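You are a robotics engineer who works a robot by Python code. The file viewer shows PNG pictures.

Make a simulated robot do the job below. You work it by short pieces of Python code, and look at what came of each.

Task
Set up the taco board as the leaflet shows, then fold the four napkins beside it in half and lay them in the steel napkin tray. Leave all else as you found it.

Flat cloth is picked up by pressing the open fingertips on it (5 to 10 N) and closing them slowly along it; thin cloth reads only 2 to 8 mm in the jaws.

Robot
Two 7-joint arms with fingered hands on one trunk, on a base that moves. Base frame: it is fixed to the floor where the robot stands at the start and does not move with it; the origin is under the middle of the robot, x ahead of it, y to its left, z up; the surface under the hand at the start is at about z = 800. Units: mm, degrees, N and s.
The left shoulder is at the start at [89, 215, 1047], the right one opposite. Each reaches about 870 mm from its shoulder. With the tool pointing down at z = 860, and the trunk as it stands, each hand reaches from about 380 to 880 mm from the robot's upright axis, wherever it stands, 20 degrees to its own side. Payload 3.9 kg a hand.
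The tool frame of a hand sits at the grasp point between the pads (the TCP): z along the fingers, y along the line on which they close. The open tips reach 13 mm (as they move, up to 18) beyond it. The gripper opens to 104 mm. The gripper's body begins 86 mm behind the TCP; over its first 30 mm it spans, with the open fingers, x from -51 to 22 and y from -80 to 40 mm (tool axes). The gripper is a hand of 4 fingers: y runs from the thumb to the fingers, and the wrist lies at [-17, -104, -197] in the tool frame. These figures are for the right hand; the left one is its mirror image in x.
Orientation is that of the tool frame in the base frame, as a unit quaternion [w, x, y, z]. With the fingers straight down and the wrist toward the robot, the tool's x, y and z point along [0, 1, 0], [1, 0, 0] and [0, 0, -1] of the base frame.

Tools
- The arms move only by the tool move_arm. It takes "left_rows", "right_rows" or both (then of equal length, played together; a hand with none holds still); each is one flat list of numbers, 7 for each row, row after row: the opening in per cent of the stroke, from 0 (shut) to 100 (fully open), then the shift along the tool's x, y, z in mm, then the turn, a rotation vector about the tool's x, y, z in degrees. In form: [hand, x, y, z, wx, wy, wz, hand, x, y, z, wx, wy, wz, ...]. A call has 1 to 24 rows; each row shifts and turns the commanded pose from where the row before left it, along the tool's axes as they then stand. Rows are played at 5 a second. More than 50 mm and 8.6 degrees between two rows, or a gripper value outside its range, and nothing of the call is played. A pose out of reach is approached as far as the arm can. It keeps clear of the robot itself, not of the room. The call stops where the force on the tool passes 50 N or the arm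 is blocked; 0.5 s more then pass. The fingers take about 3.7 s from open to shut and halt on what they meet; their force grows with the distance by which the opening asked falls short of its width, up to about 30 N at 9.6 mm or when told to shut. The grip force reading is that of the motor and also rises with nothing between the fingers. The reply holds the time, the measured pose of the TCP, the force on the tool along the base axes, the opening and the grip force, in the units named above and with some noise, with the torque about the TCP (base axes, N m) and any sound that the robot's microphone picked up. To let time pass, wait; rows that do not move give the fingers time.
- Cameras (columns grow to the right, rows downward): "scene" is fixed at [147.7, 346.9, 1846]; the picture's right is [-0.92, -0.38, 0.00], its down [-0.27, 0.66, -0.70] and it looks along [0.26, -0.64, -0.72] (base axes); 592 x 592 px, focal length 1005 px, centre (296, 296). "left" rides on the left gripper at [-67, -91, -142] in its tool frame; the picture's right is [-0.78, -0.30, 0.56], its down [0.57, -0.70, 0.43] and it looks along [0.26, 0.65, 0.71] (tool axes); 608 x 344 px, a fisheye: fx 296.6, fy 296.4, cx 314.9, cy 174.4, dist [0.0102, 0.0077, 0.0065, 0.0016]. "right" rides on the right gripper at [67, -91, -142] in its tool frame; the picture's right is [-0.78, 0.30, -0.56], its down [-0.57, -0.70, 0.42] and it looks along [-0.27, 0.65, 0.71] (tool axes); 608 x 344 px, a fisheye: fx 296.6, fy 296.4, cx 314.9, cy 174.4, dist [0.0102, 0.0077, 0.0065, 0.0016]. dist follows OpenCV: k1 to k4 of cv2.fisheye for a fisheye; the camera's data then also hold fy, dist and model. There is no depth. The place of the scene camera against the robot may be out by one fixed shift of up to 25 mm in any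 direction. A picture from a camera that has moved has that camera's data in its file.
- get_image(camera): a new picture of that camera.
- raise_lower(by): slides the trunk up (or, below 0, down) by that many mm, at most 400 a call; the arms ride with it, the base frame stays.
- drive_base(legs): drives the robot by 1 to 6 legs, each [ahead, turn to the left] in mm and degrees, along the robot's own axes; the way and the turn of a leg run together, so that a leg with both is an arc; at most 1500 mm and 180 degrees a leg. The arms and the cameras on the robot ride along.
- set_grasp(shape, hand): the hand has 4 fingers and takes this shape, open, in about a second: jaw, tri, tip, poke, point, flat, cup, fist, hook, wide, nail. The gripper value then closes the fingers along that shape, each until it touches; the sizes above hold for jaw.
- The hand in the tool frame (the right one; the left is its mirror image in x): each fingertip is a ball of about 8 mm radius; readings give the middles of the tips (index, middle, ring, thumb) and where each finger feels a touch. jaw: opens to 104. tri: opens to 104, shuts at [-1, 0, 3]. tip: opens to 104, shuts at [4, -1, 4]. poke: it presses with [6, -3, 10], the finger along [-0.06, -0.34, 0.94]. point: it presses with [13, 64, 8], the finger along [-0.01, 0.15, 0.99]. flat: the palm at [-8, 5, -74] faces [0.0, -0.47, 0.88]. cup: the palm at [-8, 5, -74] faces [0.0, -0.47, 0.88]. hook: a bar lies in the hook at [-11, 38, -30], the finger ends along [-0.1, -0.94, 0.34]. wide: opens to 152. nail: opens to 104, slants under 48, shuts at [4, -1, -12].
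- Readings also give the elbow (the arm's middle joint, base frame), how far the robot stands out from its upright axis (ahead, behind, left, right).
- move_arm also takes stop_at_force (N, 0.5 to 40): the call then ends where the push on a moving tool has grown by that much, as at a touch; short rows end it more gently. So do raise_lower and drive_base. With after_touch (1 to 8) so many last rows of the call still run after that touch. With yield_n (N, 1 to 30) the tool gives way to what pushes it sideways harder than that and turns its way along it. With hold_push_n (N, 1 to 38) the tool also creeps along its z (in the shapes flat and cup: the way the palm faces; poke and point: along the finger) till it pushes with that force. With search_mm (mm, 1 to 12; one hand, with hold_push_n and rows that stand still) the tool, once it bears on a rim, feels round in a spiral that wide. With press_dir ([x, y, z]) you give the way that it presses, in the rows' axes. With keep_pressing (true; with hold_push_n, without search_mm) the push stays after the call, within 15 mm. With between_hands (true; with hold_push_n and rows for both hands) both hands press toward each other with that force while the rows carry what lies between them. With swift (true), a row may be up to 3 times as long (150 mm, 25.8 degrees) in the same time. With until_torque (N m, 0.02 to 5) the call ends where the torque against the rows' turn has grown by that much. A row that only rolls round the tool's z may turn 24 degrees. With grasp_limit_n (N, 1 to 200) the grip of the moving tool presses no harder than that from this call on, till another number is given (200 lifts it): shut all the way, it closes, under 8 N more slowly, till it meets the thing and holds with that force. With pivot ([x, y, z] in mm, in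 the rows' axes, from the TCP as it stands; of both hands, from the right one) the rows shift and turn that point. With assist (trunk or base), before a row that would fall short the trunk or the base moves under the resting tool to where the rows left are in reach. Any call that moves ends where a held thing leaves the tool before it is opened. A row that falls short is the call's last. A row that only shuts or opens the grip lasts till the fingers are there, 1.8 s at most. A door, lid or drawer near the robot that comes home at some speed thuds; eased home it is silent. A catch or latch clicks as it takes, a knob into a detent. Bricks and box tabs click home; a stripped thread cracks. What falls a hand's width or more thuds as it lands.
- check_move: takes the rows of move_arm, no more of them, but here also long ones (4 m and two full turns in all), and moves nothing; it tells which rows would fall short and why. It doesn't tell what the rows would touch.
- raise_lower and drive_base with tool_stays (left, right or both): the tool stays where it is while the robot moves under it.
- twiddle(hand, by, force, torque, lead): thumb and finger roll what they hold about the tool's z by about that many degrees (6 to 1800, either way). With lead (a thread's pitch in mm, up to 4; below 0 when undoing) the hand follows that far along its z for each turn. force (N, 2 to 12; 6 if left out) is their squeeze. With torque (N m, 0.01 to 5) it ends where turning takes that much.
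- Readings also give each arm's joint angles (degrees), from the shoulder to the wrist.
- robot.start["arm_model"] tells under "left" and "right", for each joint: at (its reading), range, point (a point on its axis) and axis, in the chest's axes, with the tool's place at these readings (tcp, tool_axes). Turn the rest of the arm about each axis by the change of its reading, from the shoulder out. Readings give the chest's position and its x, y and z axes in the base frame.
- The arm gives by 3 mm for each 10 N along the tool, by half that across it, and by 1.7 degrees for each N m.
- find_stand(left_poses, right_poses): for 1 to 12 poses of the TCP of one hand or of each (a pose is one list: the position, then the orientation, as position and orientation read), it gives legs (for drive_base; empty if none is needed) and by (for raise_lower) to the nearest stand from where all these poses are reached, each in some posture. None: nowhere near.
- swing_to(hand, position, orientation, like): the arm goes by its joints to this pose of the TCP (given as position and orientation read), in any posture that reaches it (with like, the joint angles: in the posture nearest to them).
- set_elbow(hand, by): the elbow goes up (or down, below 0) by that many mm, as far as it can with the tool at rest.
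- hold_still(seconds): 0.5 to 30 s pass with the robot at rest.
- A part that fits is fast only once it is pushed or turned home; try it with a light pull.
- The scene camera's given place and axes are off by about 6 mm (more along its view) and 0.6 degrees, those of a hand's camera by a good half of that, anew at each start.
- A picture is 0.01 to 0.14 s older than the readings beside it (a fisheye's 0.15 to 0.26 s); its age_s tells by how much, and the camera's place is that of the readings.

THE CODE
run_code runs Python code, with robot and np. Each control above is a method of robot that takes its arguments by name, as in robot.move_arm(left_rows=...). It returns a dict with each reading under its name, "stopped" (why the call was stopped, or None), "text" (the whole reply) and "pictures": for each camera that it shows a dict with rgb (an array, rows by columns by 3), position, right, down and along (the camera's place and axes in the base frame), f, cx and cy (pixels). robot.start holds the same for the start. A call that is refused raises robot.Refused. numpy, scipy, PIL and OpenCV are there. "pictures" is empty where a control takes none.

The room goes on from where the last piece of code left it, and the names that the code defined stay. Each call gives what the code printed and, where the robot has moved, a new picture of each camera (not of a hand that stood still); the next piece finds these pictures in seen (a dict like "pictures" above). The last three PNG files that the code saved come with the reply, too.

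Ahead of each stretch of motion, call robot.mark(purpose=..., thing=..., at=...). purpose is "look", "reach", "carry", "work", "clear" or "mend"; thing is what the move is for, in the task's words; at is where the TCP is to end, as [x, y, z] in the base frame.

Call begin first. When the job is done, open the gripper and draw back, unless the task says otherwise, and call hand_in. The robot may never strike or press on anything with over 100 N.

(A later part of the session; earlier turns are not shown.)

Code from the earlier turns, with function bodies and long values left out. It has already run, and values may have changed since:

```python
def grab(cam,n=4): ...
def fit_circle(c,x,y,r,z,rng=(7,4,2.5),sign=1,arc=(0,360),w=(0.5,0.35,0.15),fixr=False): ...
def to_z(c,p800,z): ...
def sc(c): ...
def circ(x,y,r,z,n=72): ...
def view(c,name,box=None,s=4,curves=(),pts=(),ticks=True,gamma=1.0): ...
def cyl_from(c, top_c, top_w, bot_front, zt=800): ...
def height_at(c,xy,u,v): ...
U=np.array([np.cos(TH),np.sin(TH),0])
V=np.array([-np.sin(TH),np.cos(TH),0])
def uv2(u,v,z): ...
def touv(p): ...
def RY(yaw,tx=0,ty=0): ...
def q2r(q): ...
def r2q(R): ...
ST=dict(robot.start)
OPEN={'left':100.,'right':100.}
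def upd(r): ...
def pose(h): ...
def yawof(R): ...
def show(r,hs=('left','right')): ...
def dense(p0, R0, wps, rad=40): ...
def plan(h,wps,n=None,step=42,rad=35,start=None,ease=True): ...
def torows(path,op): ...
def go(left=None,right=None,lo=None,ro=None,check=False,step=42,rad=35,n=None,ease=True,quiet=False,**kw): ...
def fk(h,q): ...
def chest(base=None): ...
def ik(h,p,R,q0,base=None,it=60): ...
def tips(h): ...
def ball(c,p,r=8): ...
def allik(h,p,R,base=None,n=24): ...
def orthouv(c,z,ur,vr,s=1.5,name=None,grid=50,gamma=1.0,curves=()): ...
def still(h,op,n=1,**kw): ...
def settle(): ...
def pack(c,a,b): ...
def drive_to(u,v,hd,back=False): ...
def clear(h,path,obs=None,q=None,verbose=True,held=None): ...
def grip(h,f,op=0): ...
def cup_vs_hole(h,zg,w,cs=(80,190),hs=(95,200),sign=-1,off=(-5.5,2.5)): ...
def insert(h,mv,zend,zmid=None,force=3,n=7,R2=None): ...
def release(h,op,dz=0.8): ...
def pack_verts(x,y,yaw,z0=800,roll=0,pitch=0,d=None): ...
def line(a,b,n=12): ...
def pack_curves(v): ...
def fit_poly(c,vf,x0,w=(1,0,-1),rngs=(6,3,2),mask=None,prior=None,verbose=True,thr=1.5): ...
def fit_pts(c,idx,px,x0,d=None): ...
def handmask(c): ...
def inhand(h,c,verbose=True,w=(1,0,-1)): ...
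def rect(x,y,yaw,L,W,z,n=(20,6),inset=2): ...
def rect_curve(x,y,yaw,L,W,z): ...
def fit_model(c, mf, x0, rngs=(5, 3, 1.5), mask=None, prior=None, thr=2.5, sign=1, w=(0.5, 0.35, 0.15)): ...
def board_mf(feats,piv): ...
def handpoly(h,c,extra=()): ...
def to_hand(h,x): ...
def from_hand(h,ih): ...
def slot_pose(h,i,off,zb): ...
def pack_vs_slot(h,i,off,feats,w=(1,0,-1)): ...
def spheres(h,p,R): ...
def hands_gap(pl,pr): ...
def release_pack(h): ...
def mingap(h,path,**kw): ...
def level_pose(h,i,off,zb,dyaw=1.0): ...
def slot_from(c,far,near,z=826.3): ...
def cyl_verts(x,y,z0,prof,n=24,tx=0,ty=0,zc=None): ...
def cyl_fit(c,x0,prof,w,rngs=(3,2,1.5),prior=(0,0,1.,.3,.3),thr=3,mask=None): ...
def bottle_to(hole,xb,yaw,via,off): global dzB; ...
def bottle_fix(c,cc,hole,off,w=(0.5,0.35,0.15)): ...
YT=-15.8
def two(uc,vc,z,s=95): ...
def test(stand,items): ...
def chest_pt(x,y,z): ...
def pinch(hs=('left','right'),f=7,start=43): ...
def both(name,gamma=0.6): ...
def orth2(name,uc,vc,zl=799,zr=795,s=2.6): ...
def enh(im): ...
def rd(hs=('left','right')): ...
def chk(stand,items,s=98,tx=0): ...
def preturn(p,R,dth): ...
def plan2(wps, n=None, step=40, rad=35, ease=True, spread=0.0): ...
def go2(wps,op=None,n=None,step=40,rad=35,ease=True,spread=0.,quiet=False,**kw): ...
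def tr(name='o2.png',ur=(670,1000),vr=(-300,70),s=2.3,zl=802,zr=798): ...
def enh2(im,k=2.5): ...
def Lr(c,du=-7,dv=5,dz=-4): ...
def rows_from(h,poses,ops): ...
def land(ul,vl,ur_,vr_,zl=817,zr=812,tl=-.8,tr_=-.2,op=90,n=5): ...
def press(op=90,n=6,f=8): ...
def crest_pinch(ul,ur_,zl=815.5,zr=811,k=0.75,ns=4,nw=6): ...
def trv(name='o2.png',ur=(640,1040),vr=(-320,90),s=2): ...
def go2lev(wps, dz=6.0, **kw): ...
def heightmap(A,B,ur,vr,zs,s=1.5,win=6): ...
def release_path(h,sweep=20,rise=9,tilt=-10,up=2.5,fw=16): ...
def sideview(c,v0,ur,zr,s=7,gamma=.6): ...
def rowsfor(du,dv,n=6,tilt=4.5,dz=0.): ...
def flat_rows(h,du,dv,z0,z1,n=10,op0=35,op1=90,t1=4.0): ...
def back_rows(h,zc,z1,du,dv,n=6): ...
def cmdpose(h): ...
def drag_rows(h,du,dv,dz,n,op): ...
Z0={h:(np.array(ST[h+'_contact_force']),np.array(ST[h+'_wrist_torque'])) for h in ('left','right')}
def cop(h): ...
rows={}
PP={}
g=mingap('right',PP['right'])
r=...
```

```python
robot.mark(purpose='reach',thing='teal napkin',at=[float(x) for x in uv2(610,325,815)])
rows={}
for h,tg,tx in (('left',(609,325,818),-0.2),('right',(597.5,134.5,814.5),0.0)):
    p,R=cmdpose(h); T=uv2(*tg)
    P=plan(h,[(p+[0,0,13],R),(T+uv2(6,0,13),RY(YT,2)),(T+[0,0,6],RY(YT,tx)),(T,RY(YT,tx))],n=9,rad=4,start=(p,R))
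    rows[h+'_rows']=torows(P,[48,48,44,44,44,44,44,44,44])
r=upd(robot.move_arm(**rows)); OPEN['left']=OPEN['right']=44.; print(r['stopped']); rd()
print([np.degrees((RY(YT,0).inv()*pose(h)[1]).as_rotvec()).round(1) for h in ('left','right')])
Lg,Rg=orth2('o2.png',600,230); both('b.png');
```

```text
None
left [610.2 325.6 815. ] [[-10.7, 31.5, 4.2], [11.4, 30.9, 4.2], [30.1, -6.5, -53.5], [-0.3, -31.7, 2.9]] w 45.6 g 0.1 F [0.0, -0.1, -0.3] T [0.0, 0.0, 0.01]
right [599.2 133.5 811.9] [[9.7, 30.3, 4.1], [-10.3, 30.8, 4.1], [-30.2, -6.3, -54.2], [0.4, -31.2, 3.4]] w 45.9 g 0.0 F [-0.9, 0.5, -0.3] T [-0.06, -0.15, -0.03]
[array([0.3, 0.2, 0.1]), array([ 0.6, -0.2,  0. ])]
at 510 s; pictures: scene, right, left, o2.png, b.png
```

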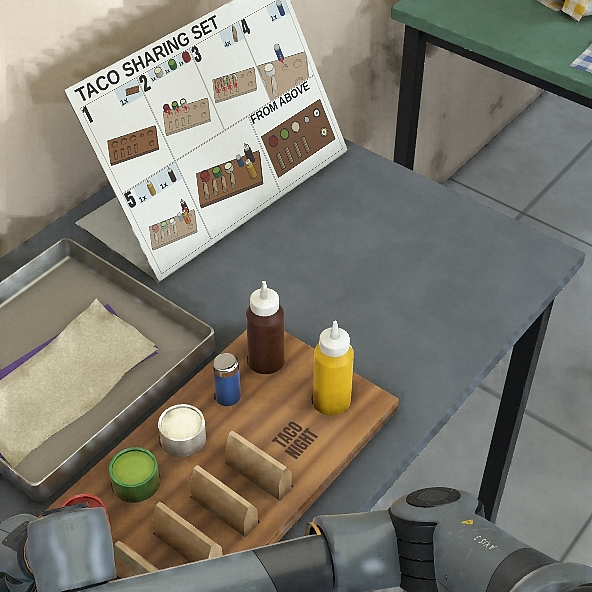

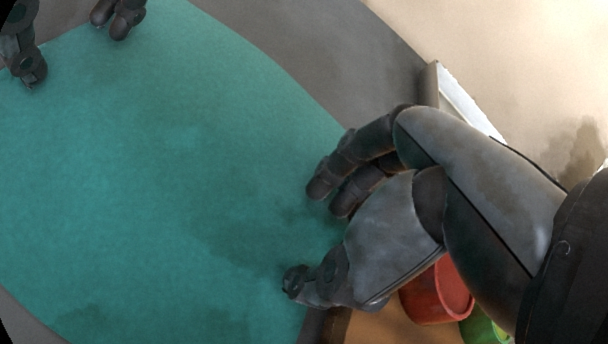

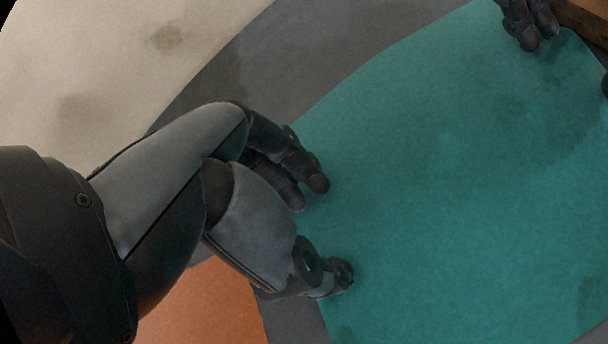

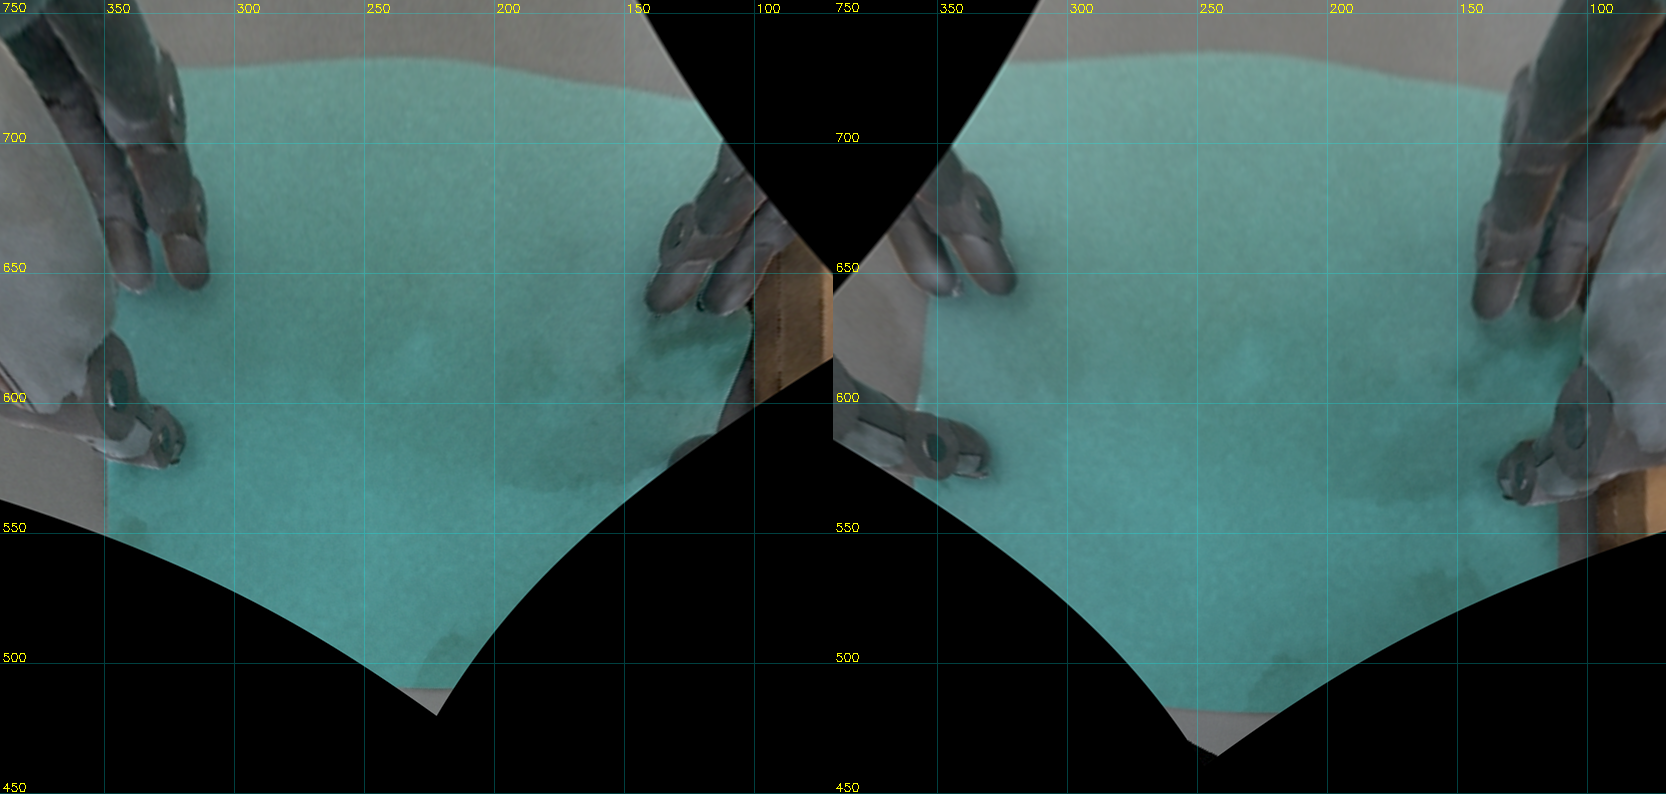

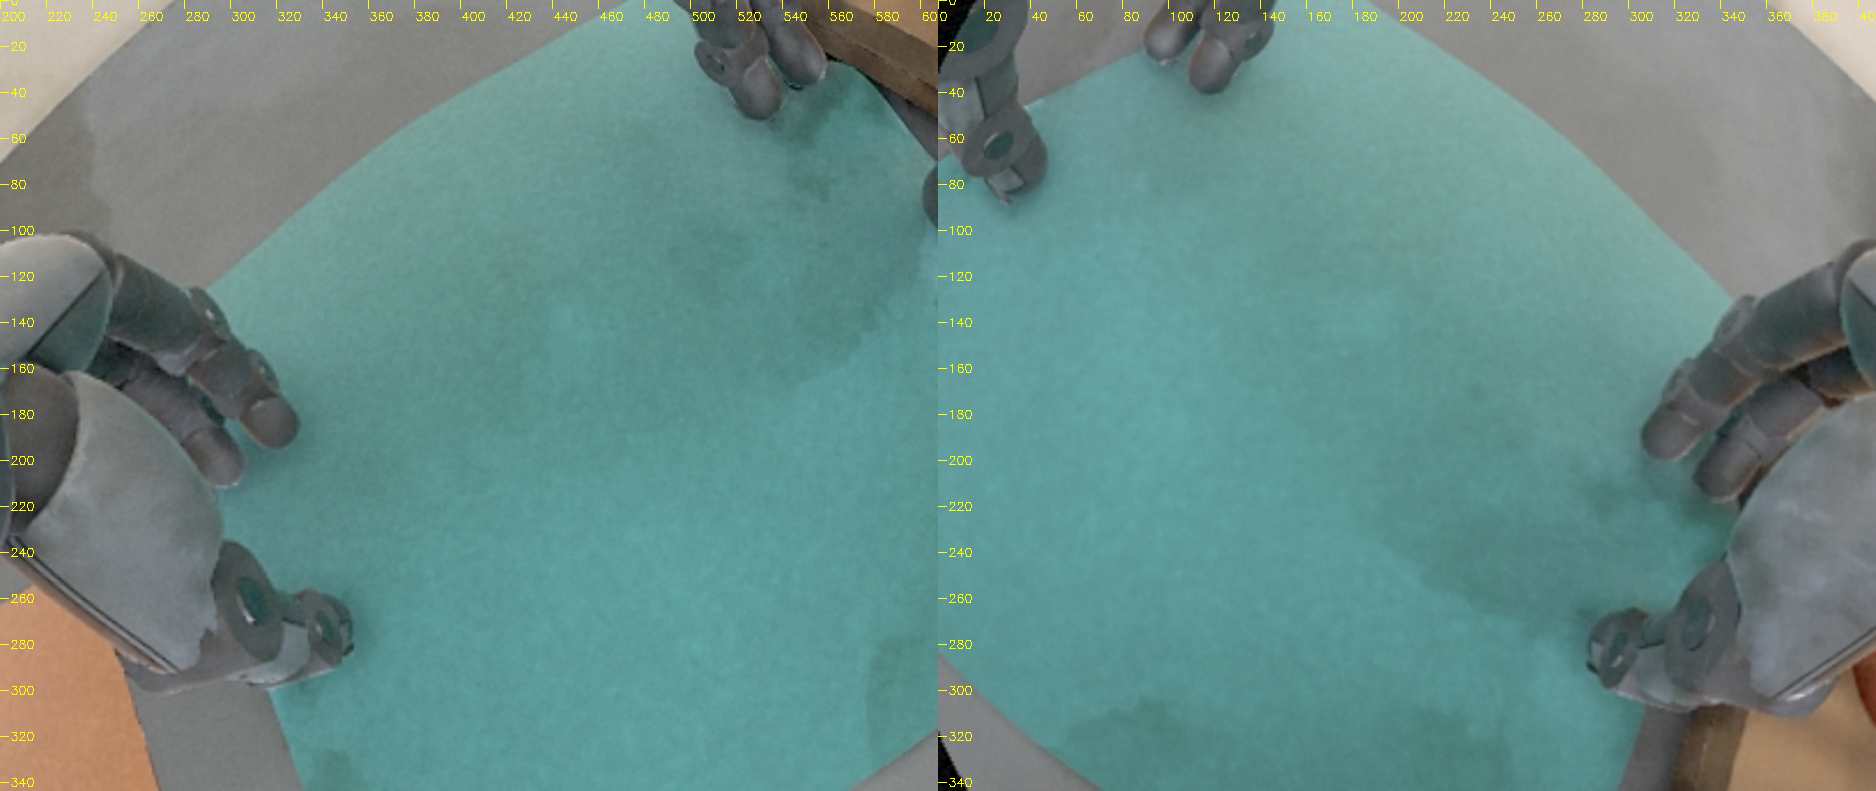

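```python
robot.mark(purpose='work',thing='teal napkin',at=[float(x) for x in uv2(610.5,325.6,811)])
Z0={h:(np.array(ST[h+'_contact_force']),np.array(ST[h+'_wrist_torque'])) for h in ('left','right')}
r=upd(robot.move_arm(left_rows=[44.,0,0,0,0,0,0]+[44.,0,0,2.4,0,0,0]*2+[44.,0,0,0,0,0,0]*2,right_rows=[39.,0,-4.5,0,0,0,0]+[39.,0,0,2.4,0,0,0]*2+[39.,0,0,0,0,0,0]*2,hold_push_n=9)); print(r['stopped']); rd()
print({h:cop(h) for h in Z0})
Lg,Rg=orth2('o2.png',600,230)
```

```text
None
left [610.  325.4 811.9] [[-10.7, 31.5, 4.2], [11.4, 30.9, 4.2], [30.1, -6.5, -53.5], [0.2, -30.8, 2.5]] w 45.6 g 0.1 F [1.3, 0.0, 11.6] T [0.06, 0.18, 0.05]
right [594.2 134.6 808.2] [[9.3, 25.8, 3.7], [-11.6, 25.3, 4.1], [-30.7, -6.3, -59.1], [0.0, -26.0, 1.9]] w 36.4 g 1.2 F [-1.1, 0.3, 10.9] T [0.02, -0.1, -0.01]
{'left': (-17.3, 11.9, 1.2), 'right': (-6.1, 11.2, -0.1)}
at 512 s; pictures: scene, right, left, o2.png
```

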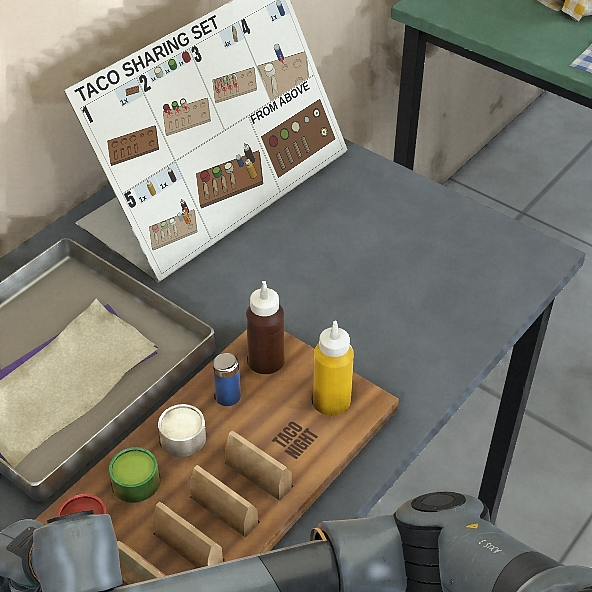

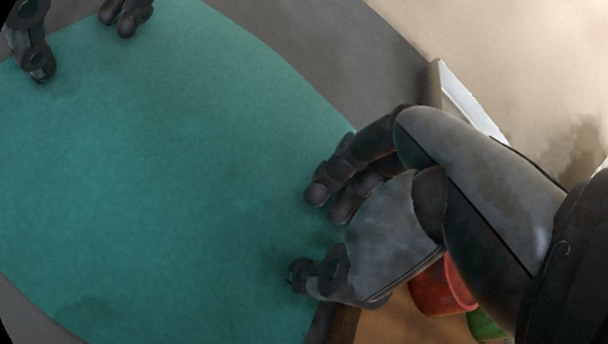

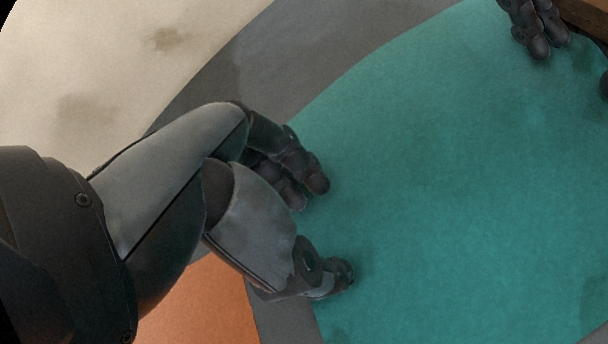

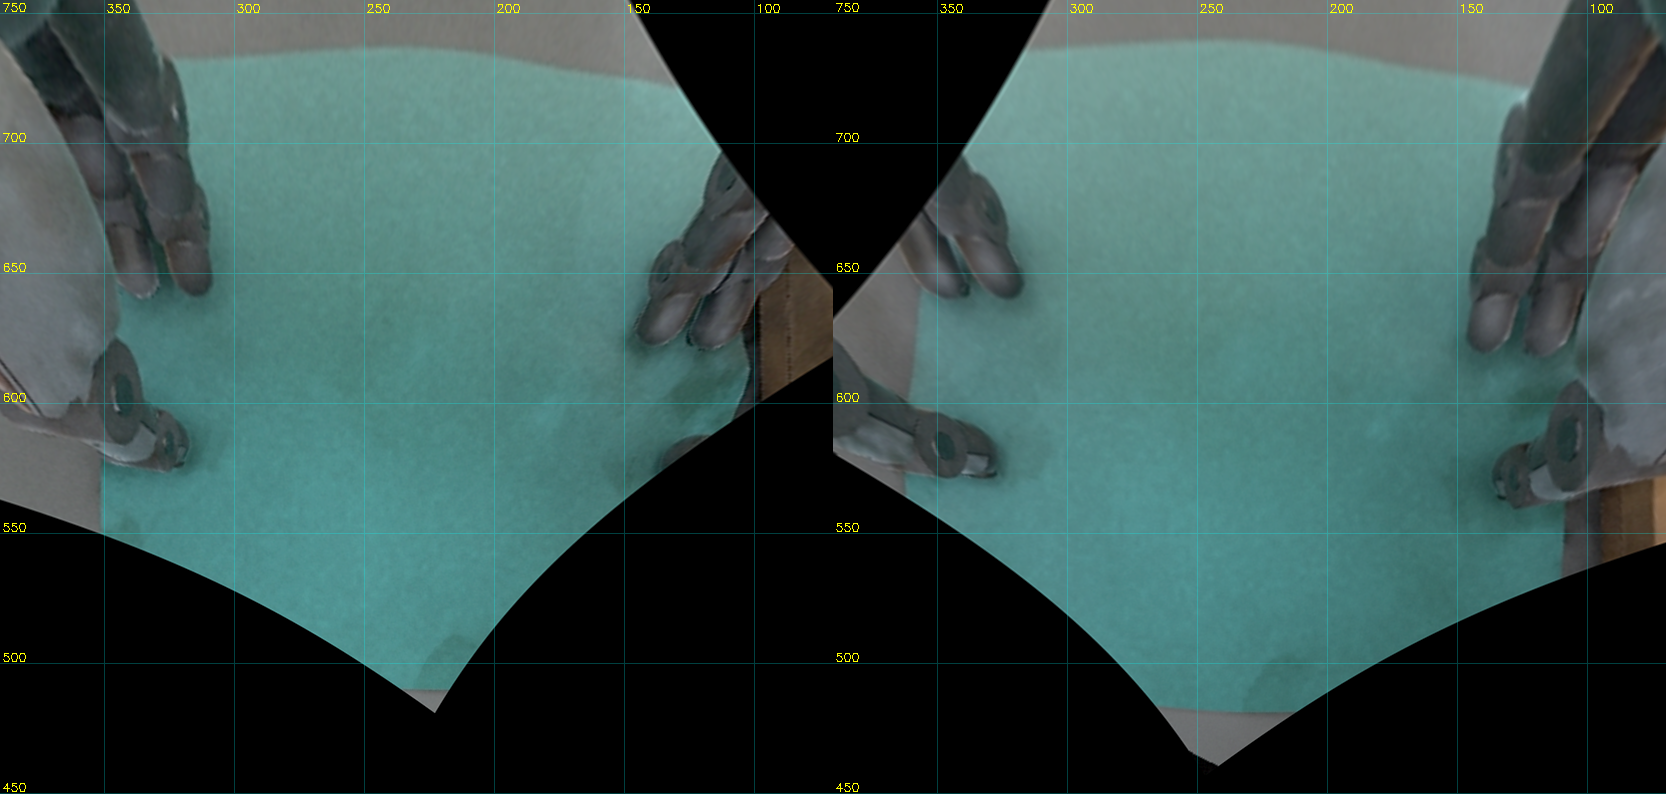

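```python
r=upd(robot.move_arm(left_rows=[44.,0,0,-0.4,0.3,0,0]+[24.,0,0,0,0,0,0],right_rows=[39.,0,0,-0.4,0.1,0,0]+[20.,0,0,0,0,0,0],grasp_limit_n=22)); OPEN['left']=24.; OPEN['right']=20.; print(r['stopped'],r['time_s']); rd()
print({h:cop(h) for h in Z0})
Lg,Rg=orth2('o2.png',600,230); both('b.png');
```

```text
stopped in row 2 (right hand): the held thing left the tool; the commanded pose is now the measured one 513.7
left [610.8 325.6 812. ] [[-9.4, 19.5, 4.1], [10.9, 20.9, 4.4], [30.1, -6.5, -53.5], [0.0, -21.4, 2.9]] w 24.6 g 0.0 F [-1.3, 0.6, 5.2] T [-0.07, -0.07, -0.04]
right [595.7 134.7 808.9] [[8.2, 20.9, 5.0], [-11.0, 19.2, 3.6], [-29.7, -7.1, -54.6], [0.0, -19.4, 3.4]] w 20.9 g 0.1 F [0.8, 0.5, 2.7] T [-0.04, -0.08, -0.04]
{'left': (19.1, 5.5, -1.4), 'right': (-31.4, 3.0, 1.6)}
at 514 s; pictures: scene, right, left, o2.png, b.png
```

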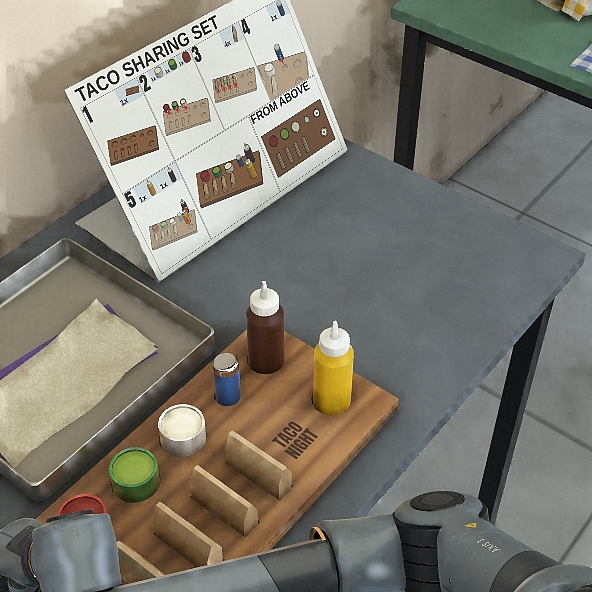

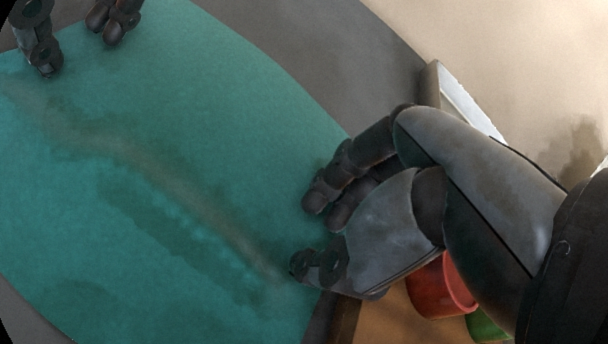

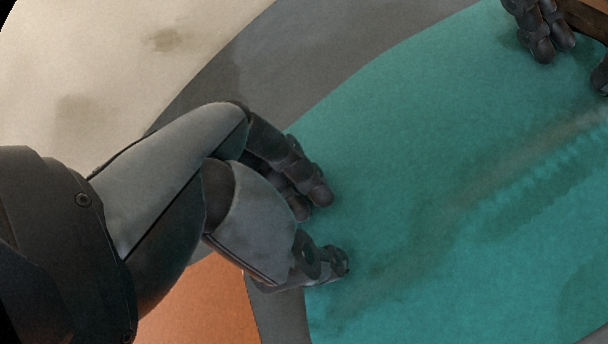

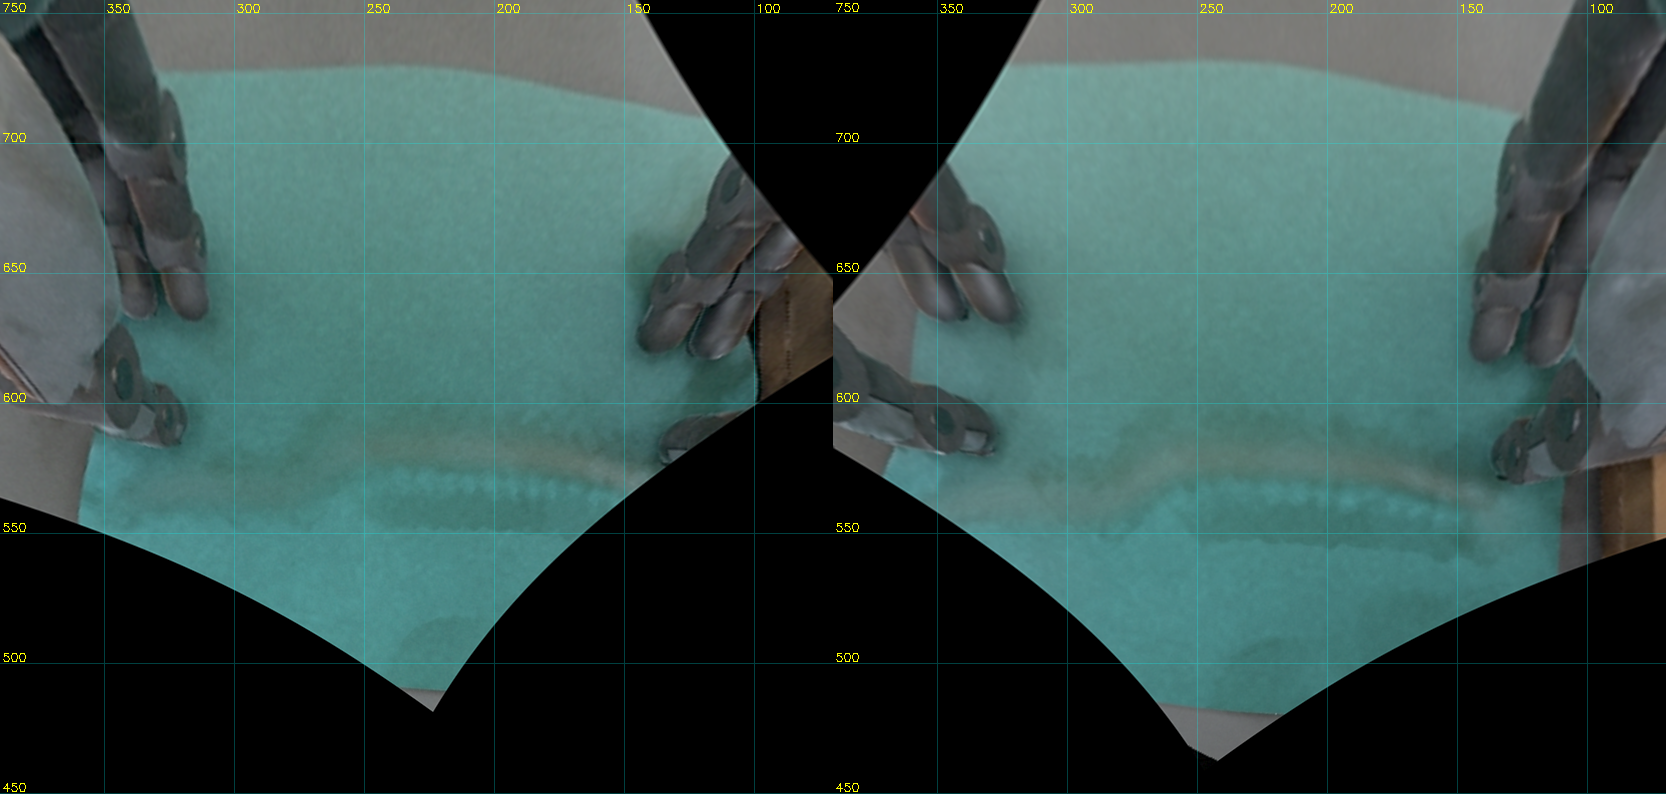

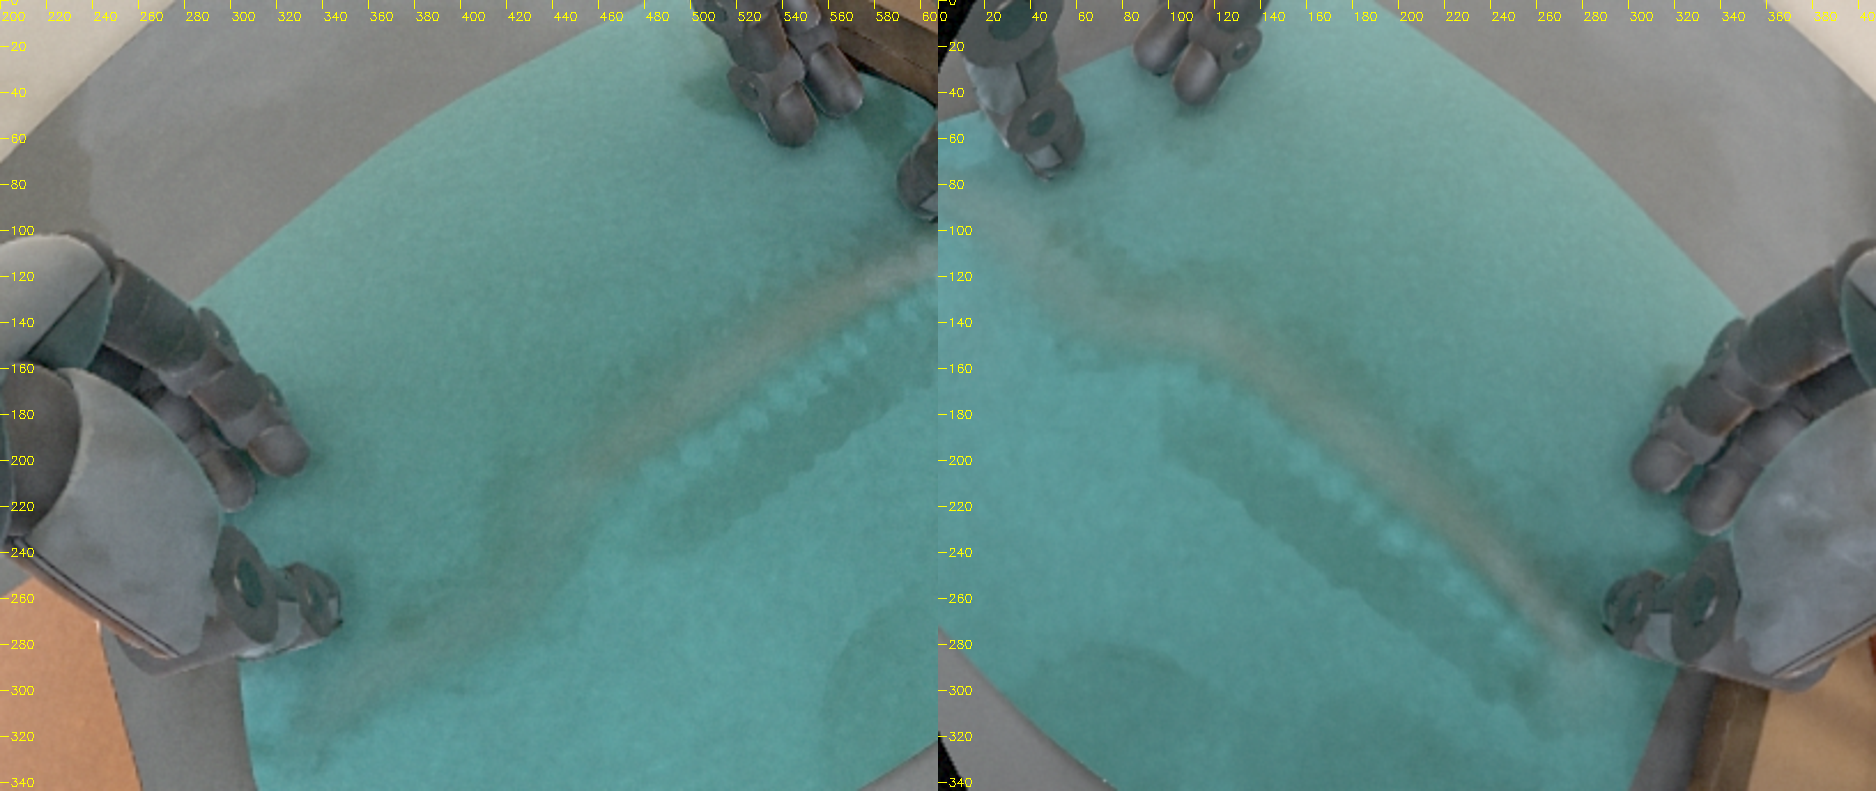

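```python
robot.mark(purpose='reach',thing='teal napkin',at=[float(x) for x in uv2(608,325.5,814)])
rows={}
for h,tg,tx in (('left',(608,325.5,815),0.6),('right',(589.5,135,811.5),0.6)):
    p,R=pose(h); T=uv2(*tg); R2=RY(YT,tx); o=OPEN[h]
    P=[(p,R),(p+[0,0,6],R),(p+[0,0,13],R),(T+[0,0,12],R2),(T+[0,0,12],R2),(T+[0,0,12],R2),(T+[0,0,10],R2),(T+[0,0,4],R2),(T,R2)]
    rows[h+'_rows']=torows(P,[o,o+4,36,44,44,44,44,44])
r=upd(robot.move_arm(**rows)); OPEN['left']=OPEN['right']=44.; print(r['stopped']); rd()
print([np.degrees((RY(YT,0).inv()*pose(h)[1]).as_rotvec()).round(1) for h in ('left','right')])
Lg,Rg=orth2('o2.png',600,230)
```

```text
None
left [608.  325.4 812.2] [[-9.7, 30.4, 4.6], [11.4, 30.1, 4.1], [30.1, -6.5, -53.5], [-0.4, -32.2, 2.8]] w 44.9 g 0.1 F [0.2, 0.0, 0.3] T [-0.03, -0.01, 0.0]
right [589.8 134.6 809.6] [[10.0, 29.9, 4.3], [-10.5, 29.9, 4.2], [-29.7, -7.1, -54.6], [0.3, -32.4, 2.7]] w 43.0 g 0.0 F [-0.6, 0.6, -0.1] T [-0.08, -0.11, -0.05]
[array([1. , 0.2, 0.1]), array([ 0.7, -0.2,  0.2])]
at 517 s; pictures: scene, right, left, o2.png
```

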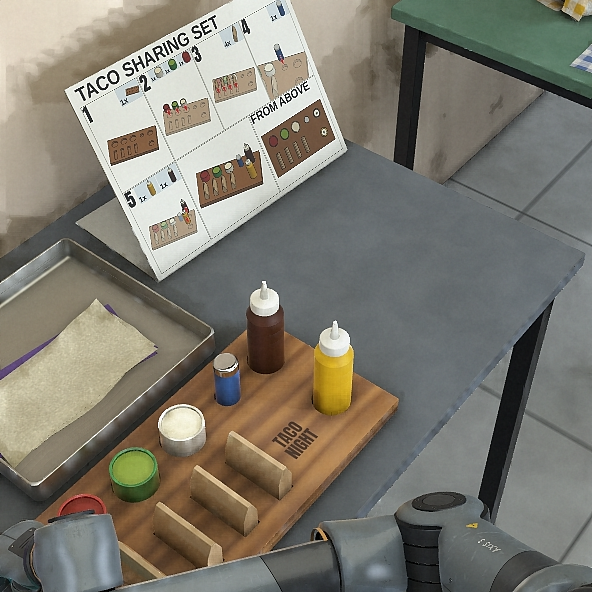

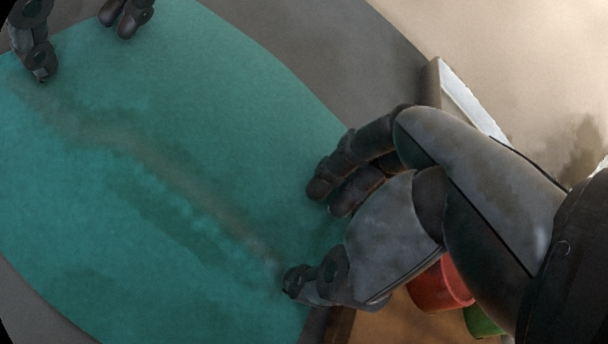

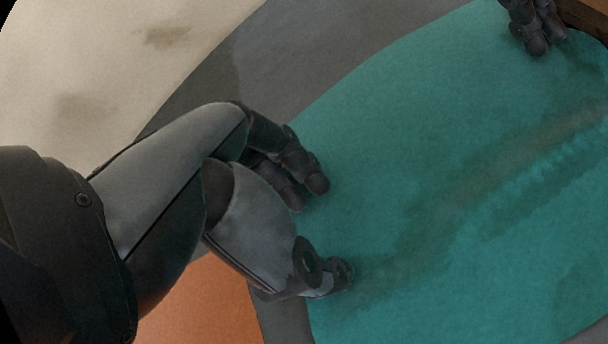

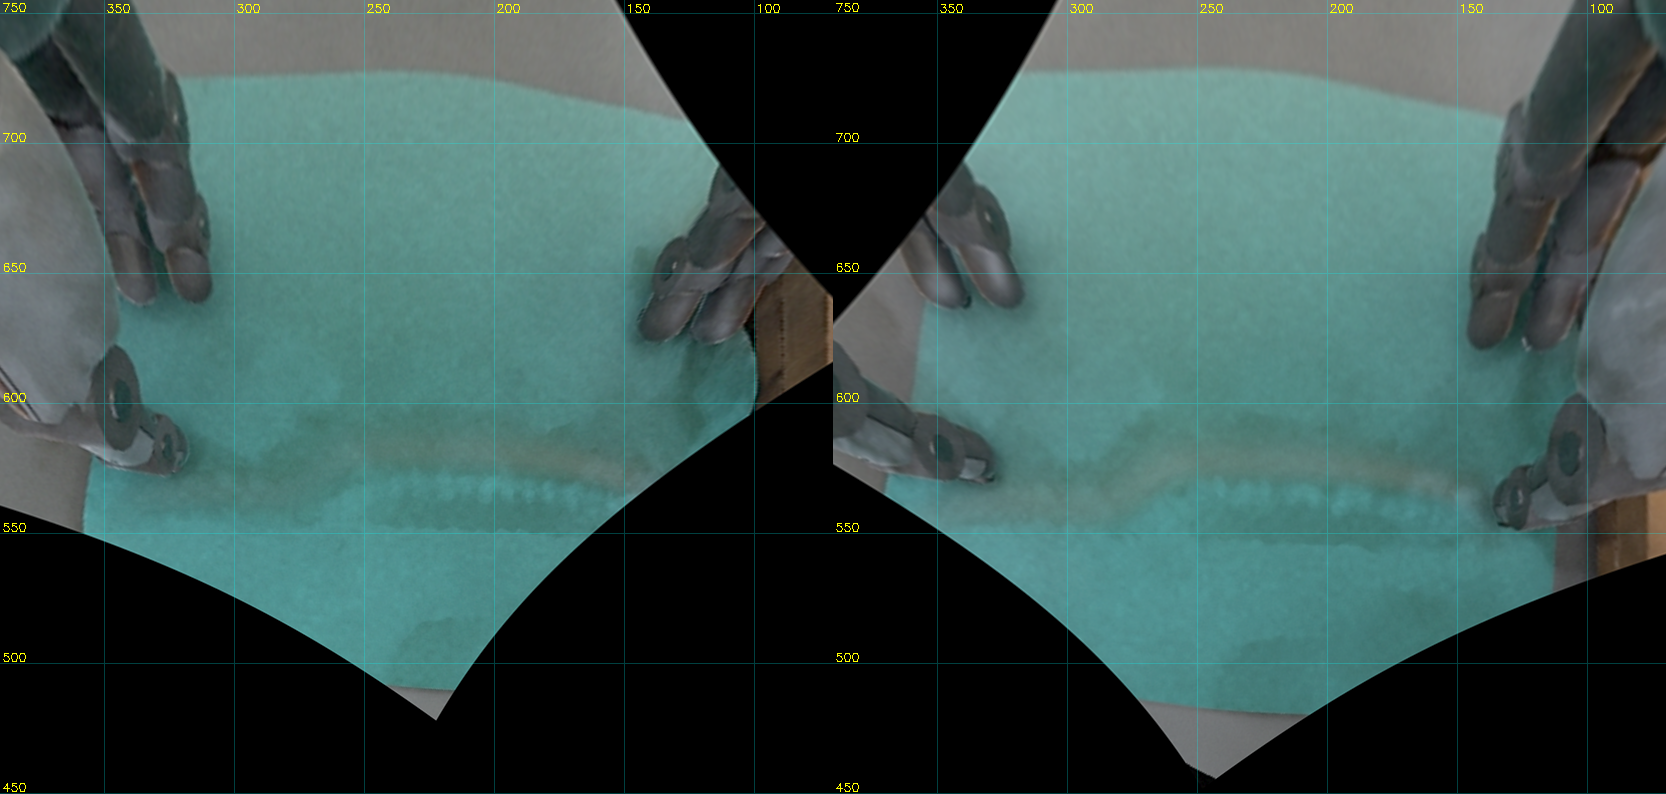

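```python
robot.mark(purpose='work',thing='teal napkin',at=[float(x) for x in uv2(608,325.5,811)])
Z0={h:(np.array(ST[h+'_contact_force']),np.array(ST[h+'_wrist_torque'])) for h in ('left','right')}
r=upd(robot.move_arm(left_rows=[44.,0,0,1.4,-0.25,0,0]*2+[44.,0,0,0,0,0,0]*2,right_rows=[44.,0,0,1.6,-0.05,0,0]*2+[44.,0,0,0,0,0,0]*2,hold_push_n=9)); print(r['stopped']); rd()
print({h:cop(h) for h in Z0})
r=upd(robot.move_arm(left_rows=[0.,0,0,0,0,0,0],right_rows=[0.,0,0,0,0,0,0],grasp_limit_n=20)); OPEN['left']=OPEN['right']=0.; print(r['stopped'],r['time_s']); rd()
settle(); rd()
Lg,Rg=orth2('o2.png',600,230); both('b.png');
```

```text
None
left [607.9 325.3 811.5] [[-9.1, 29.5, 3.0], [11.4, 30.1, 4.1], [30.1, -6.5, -53.5], [-0.4, -31.4, 1.7]] w 44.9 g 0.0 F [-0.4, 1.6, 9.5] T [0.0, -0.1, 0.02]
right [589.5 134.5 808.4] [[10.0, 29.9, 4.3], [-11.0, 30.8, 3.6], [-29.7, -7.1, -54.6], [0.4, -31.2, 2.3]] w 46.1 g 0.1 F [-0.7, -1.4, 9.7] T [-0.03, 0.0, -0.02]
{'left': (10.0, 9.2, -1.0), 'right': (-12.8, 9.8, 0.4)}
None 519.9
left [610.4 325.1 809.4] [[-8.0, 13.6, 1.6], [10.6, 4.0, 0.7], [29.3, -7.4, -59.2], [-2.5, 1.8, -3.6]] w 16.1 g 19.7 F [2.0, -1.2, 3.4] T [-0.05, -0.09, 0.04]
right [591.1 135.5 806.9] [[7.3, 8.1, 1.6], [-11.0, 3.2, 0.4], [-30.8, -6.0, -62.0], [1.3, -2.5, -2.4]] w 9.8 g 19.9 F [3.3, -0.2, 7.6] T [-0.02, -0.24, -0.06]
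left [610.1 325.  812. ] [[-8.8, 20.3, 4.3], [10.9, 1.9, 3.9], [29.9, -6.9, -54.1], [-1.4, -5.9, 2.9]] w 1.3 g 0.0 F [2.4, -1.0, 10.1] T [0.02, -0.03, -0.02]
right [591.3 135.5 808.2] [[6.3, 7.2, 3.7], [-11.1, 2.1, 1.5], [-30.1, -5.9, -64.3], [1.0, -2.6, -0.6]] w 2.7 g 19.8 F [3.9, -0.7, 9.2] T [0.01, -0.27, -0.06]
at 521 s; pictures: scene, right, left, o2.png, b.png
```

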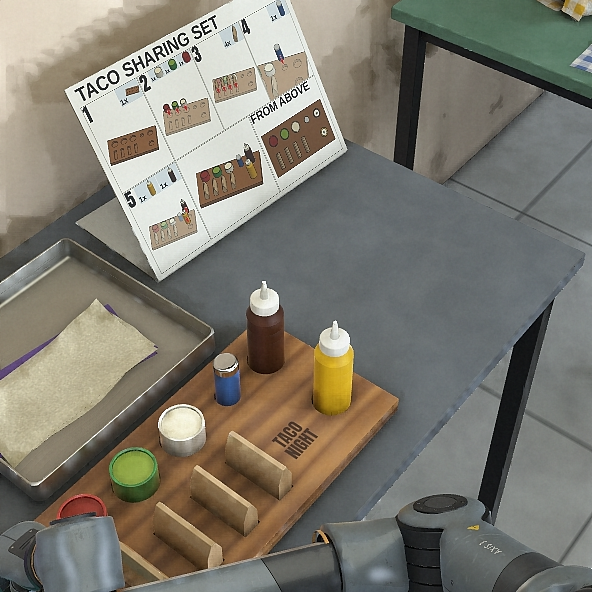

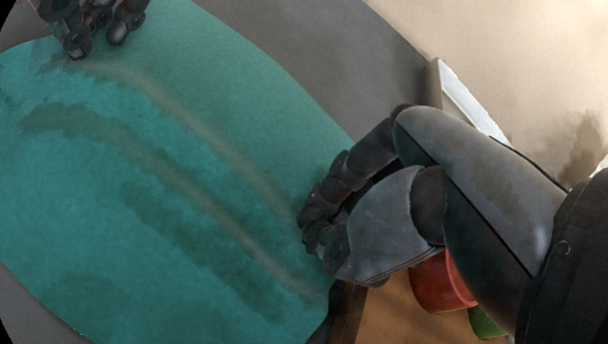

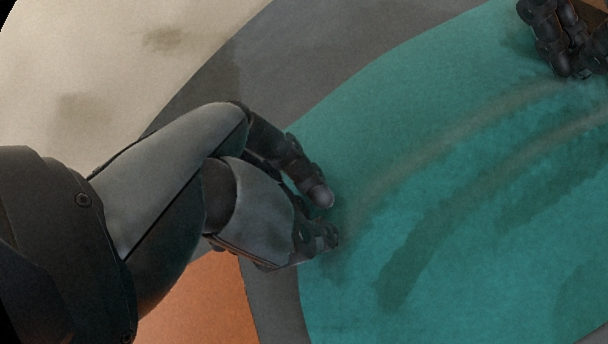

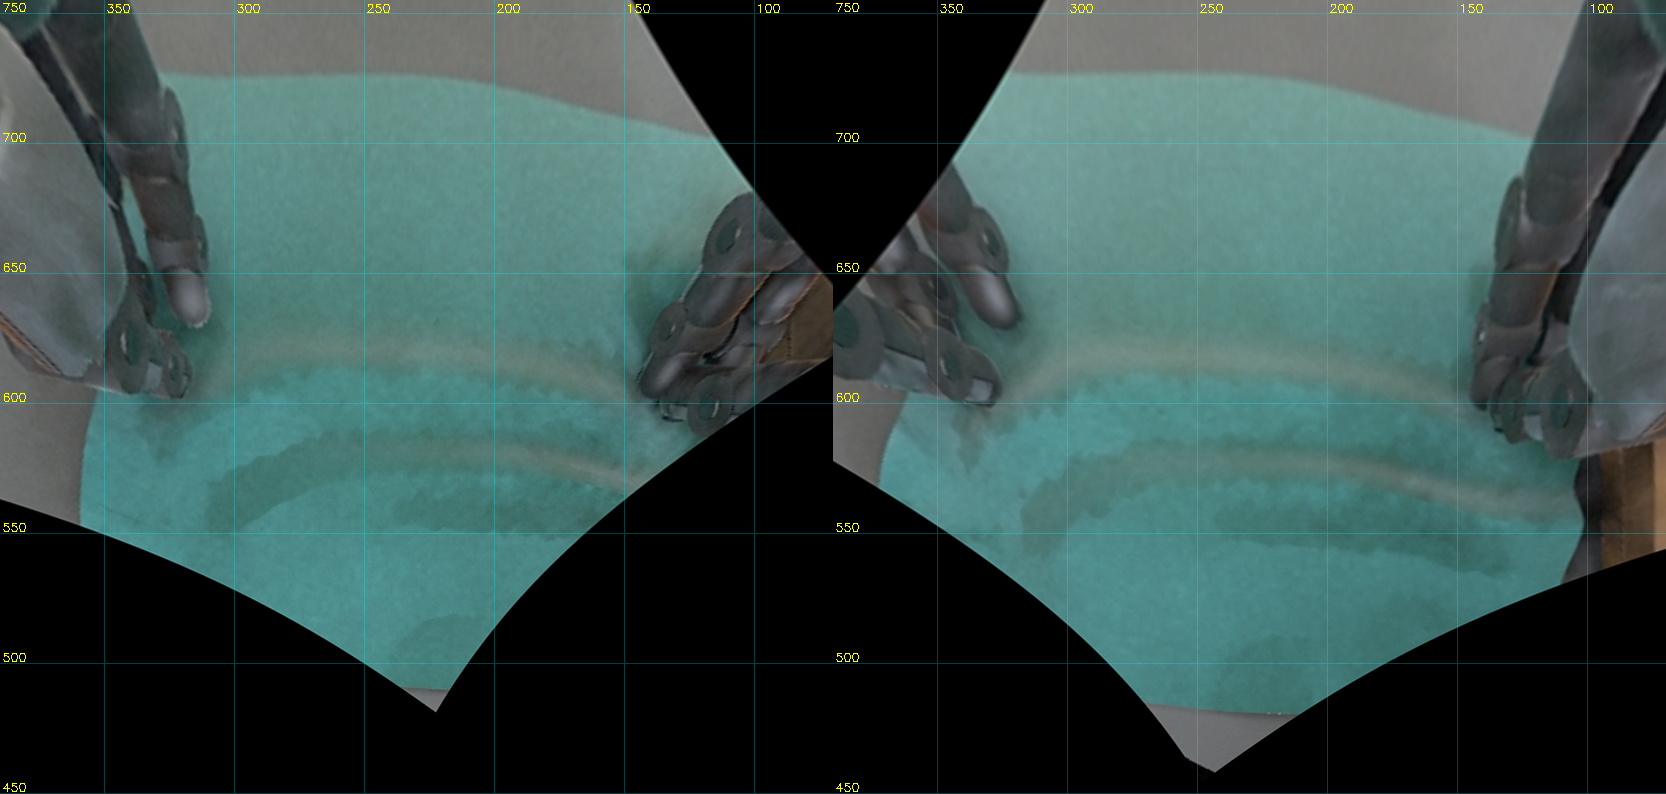

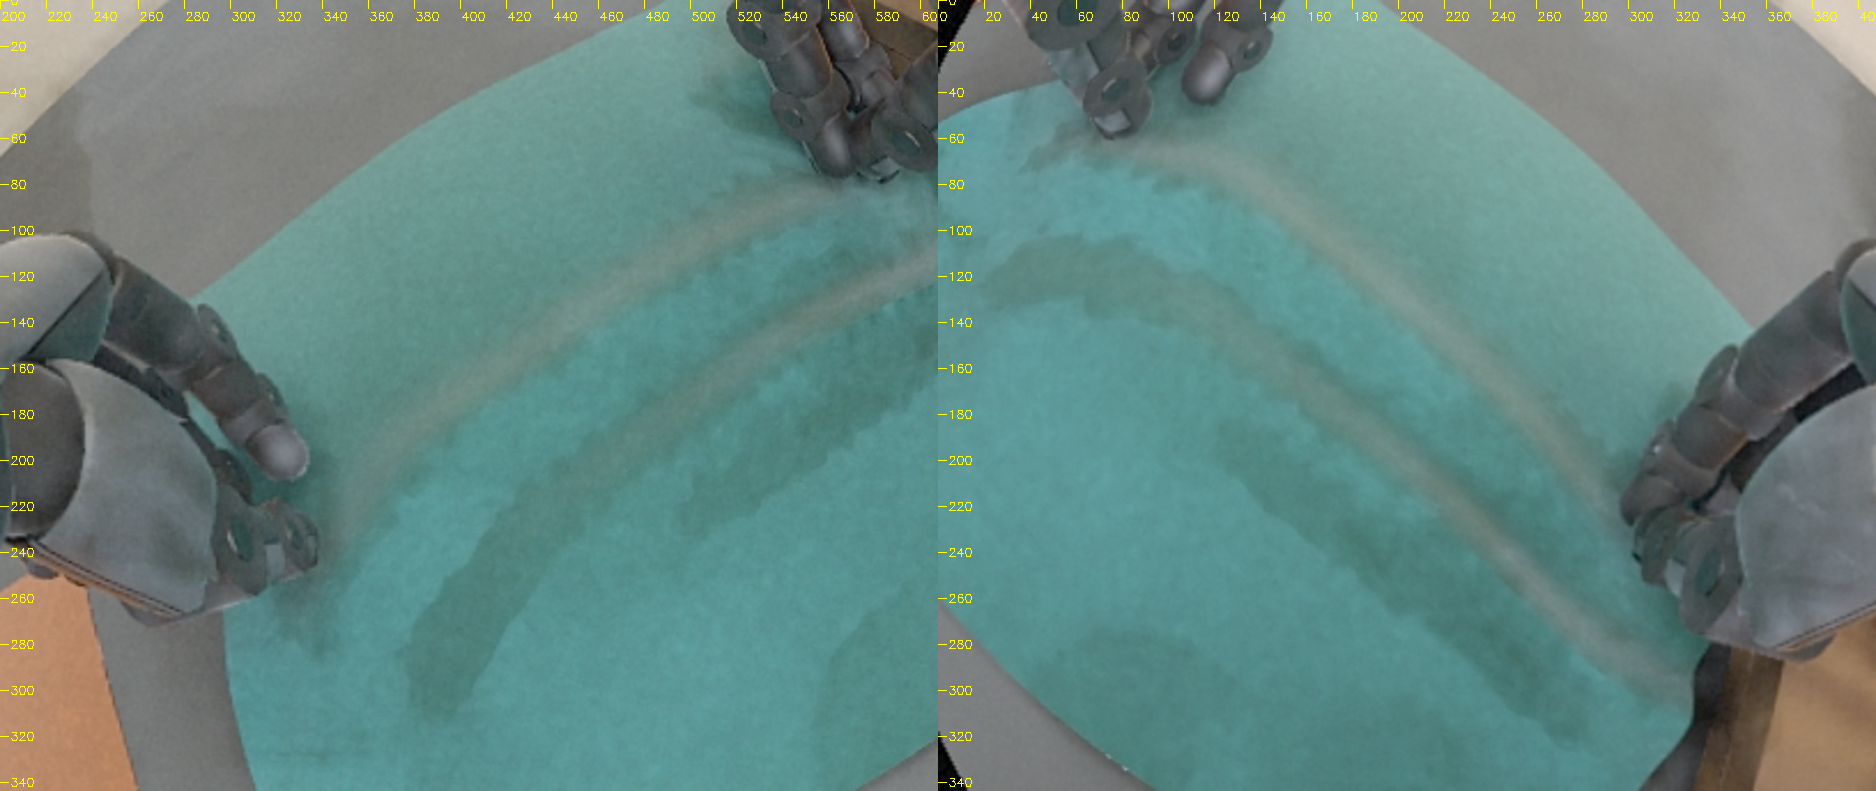

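```python
robot.mark(purpose='mend',thing='teal napkin',at=[float(x) for x in uv2(611,325,813)])
rows=[]
for op,dz in ((14,-7),(20,-8),(28,-6),(36,0),(44,0),(44,0)): rows+=[float(op),0,0,dz,-1.0,0,0]
r=upd(robot.move_arm(left_rows=rows,right_rows=rows)); OPEN['left']=OPEN['right']=44.; print(r['stopped']); rd()
Lg,Rg=orth2('o2.png',600,230); both('b.png');
```

```text
None
left [608.3 325.7 826. ] [[-10.1, 29.4, 2.9], [10.8, 29.1, 4.5], [29.9, -6.9, -54.1], [-0.1, -31.8, 2.0]] w 45.4 g 0.0 F [-0.1, 0.0, -0.4] T [-0.01, -0.02, 0.01]
right [589.7 134.8 822.1] [[10.8, 31.9, 3.9], [-9.9, 30.8, 4.2], [-29.8, -6.6, -53.8], [-0.4, -30.4, 2.6]] w 44.5 g 0.0 F [-0.8, 0.3, -0.3] T [-0.03, -0.13, -0.02]
at 522 s; pictures: scene, right, left, o2.png, b.png
```

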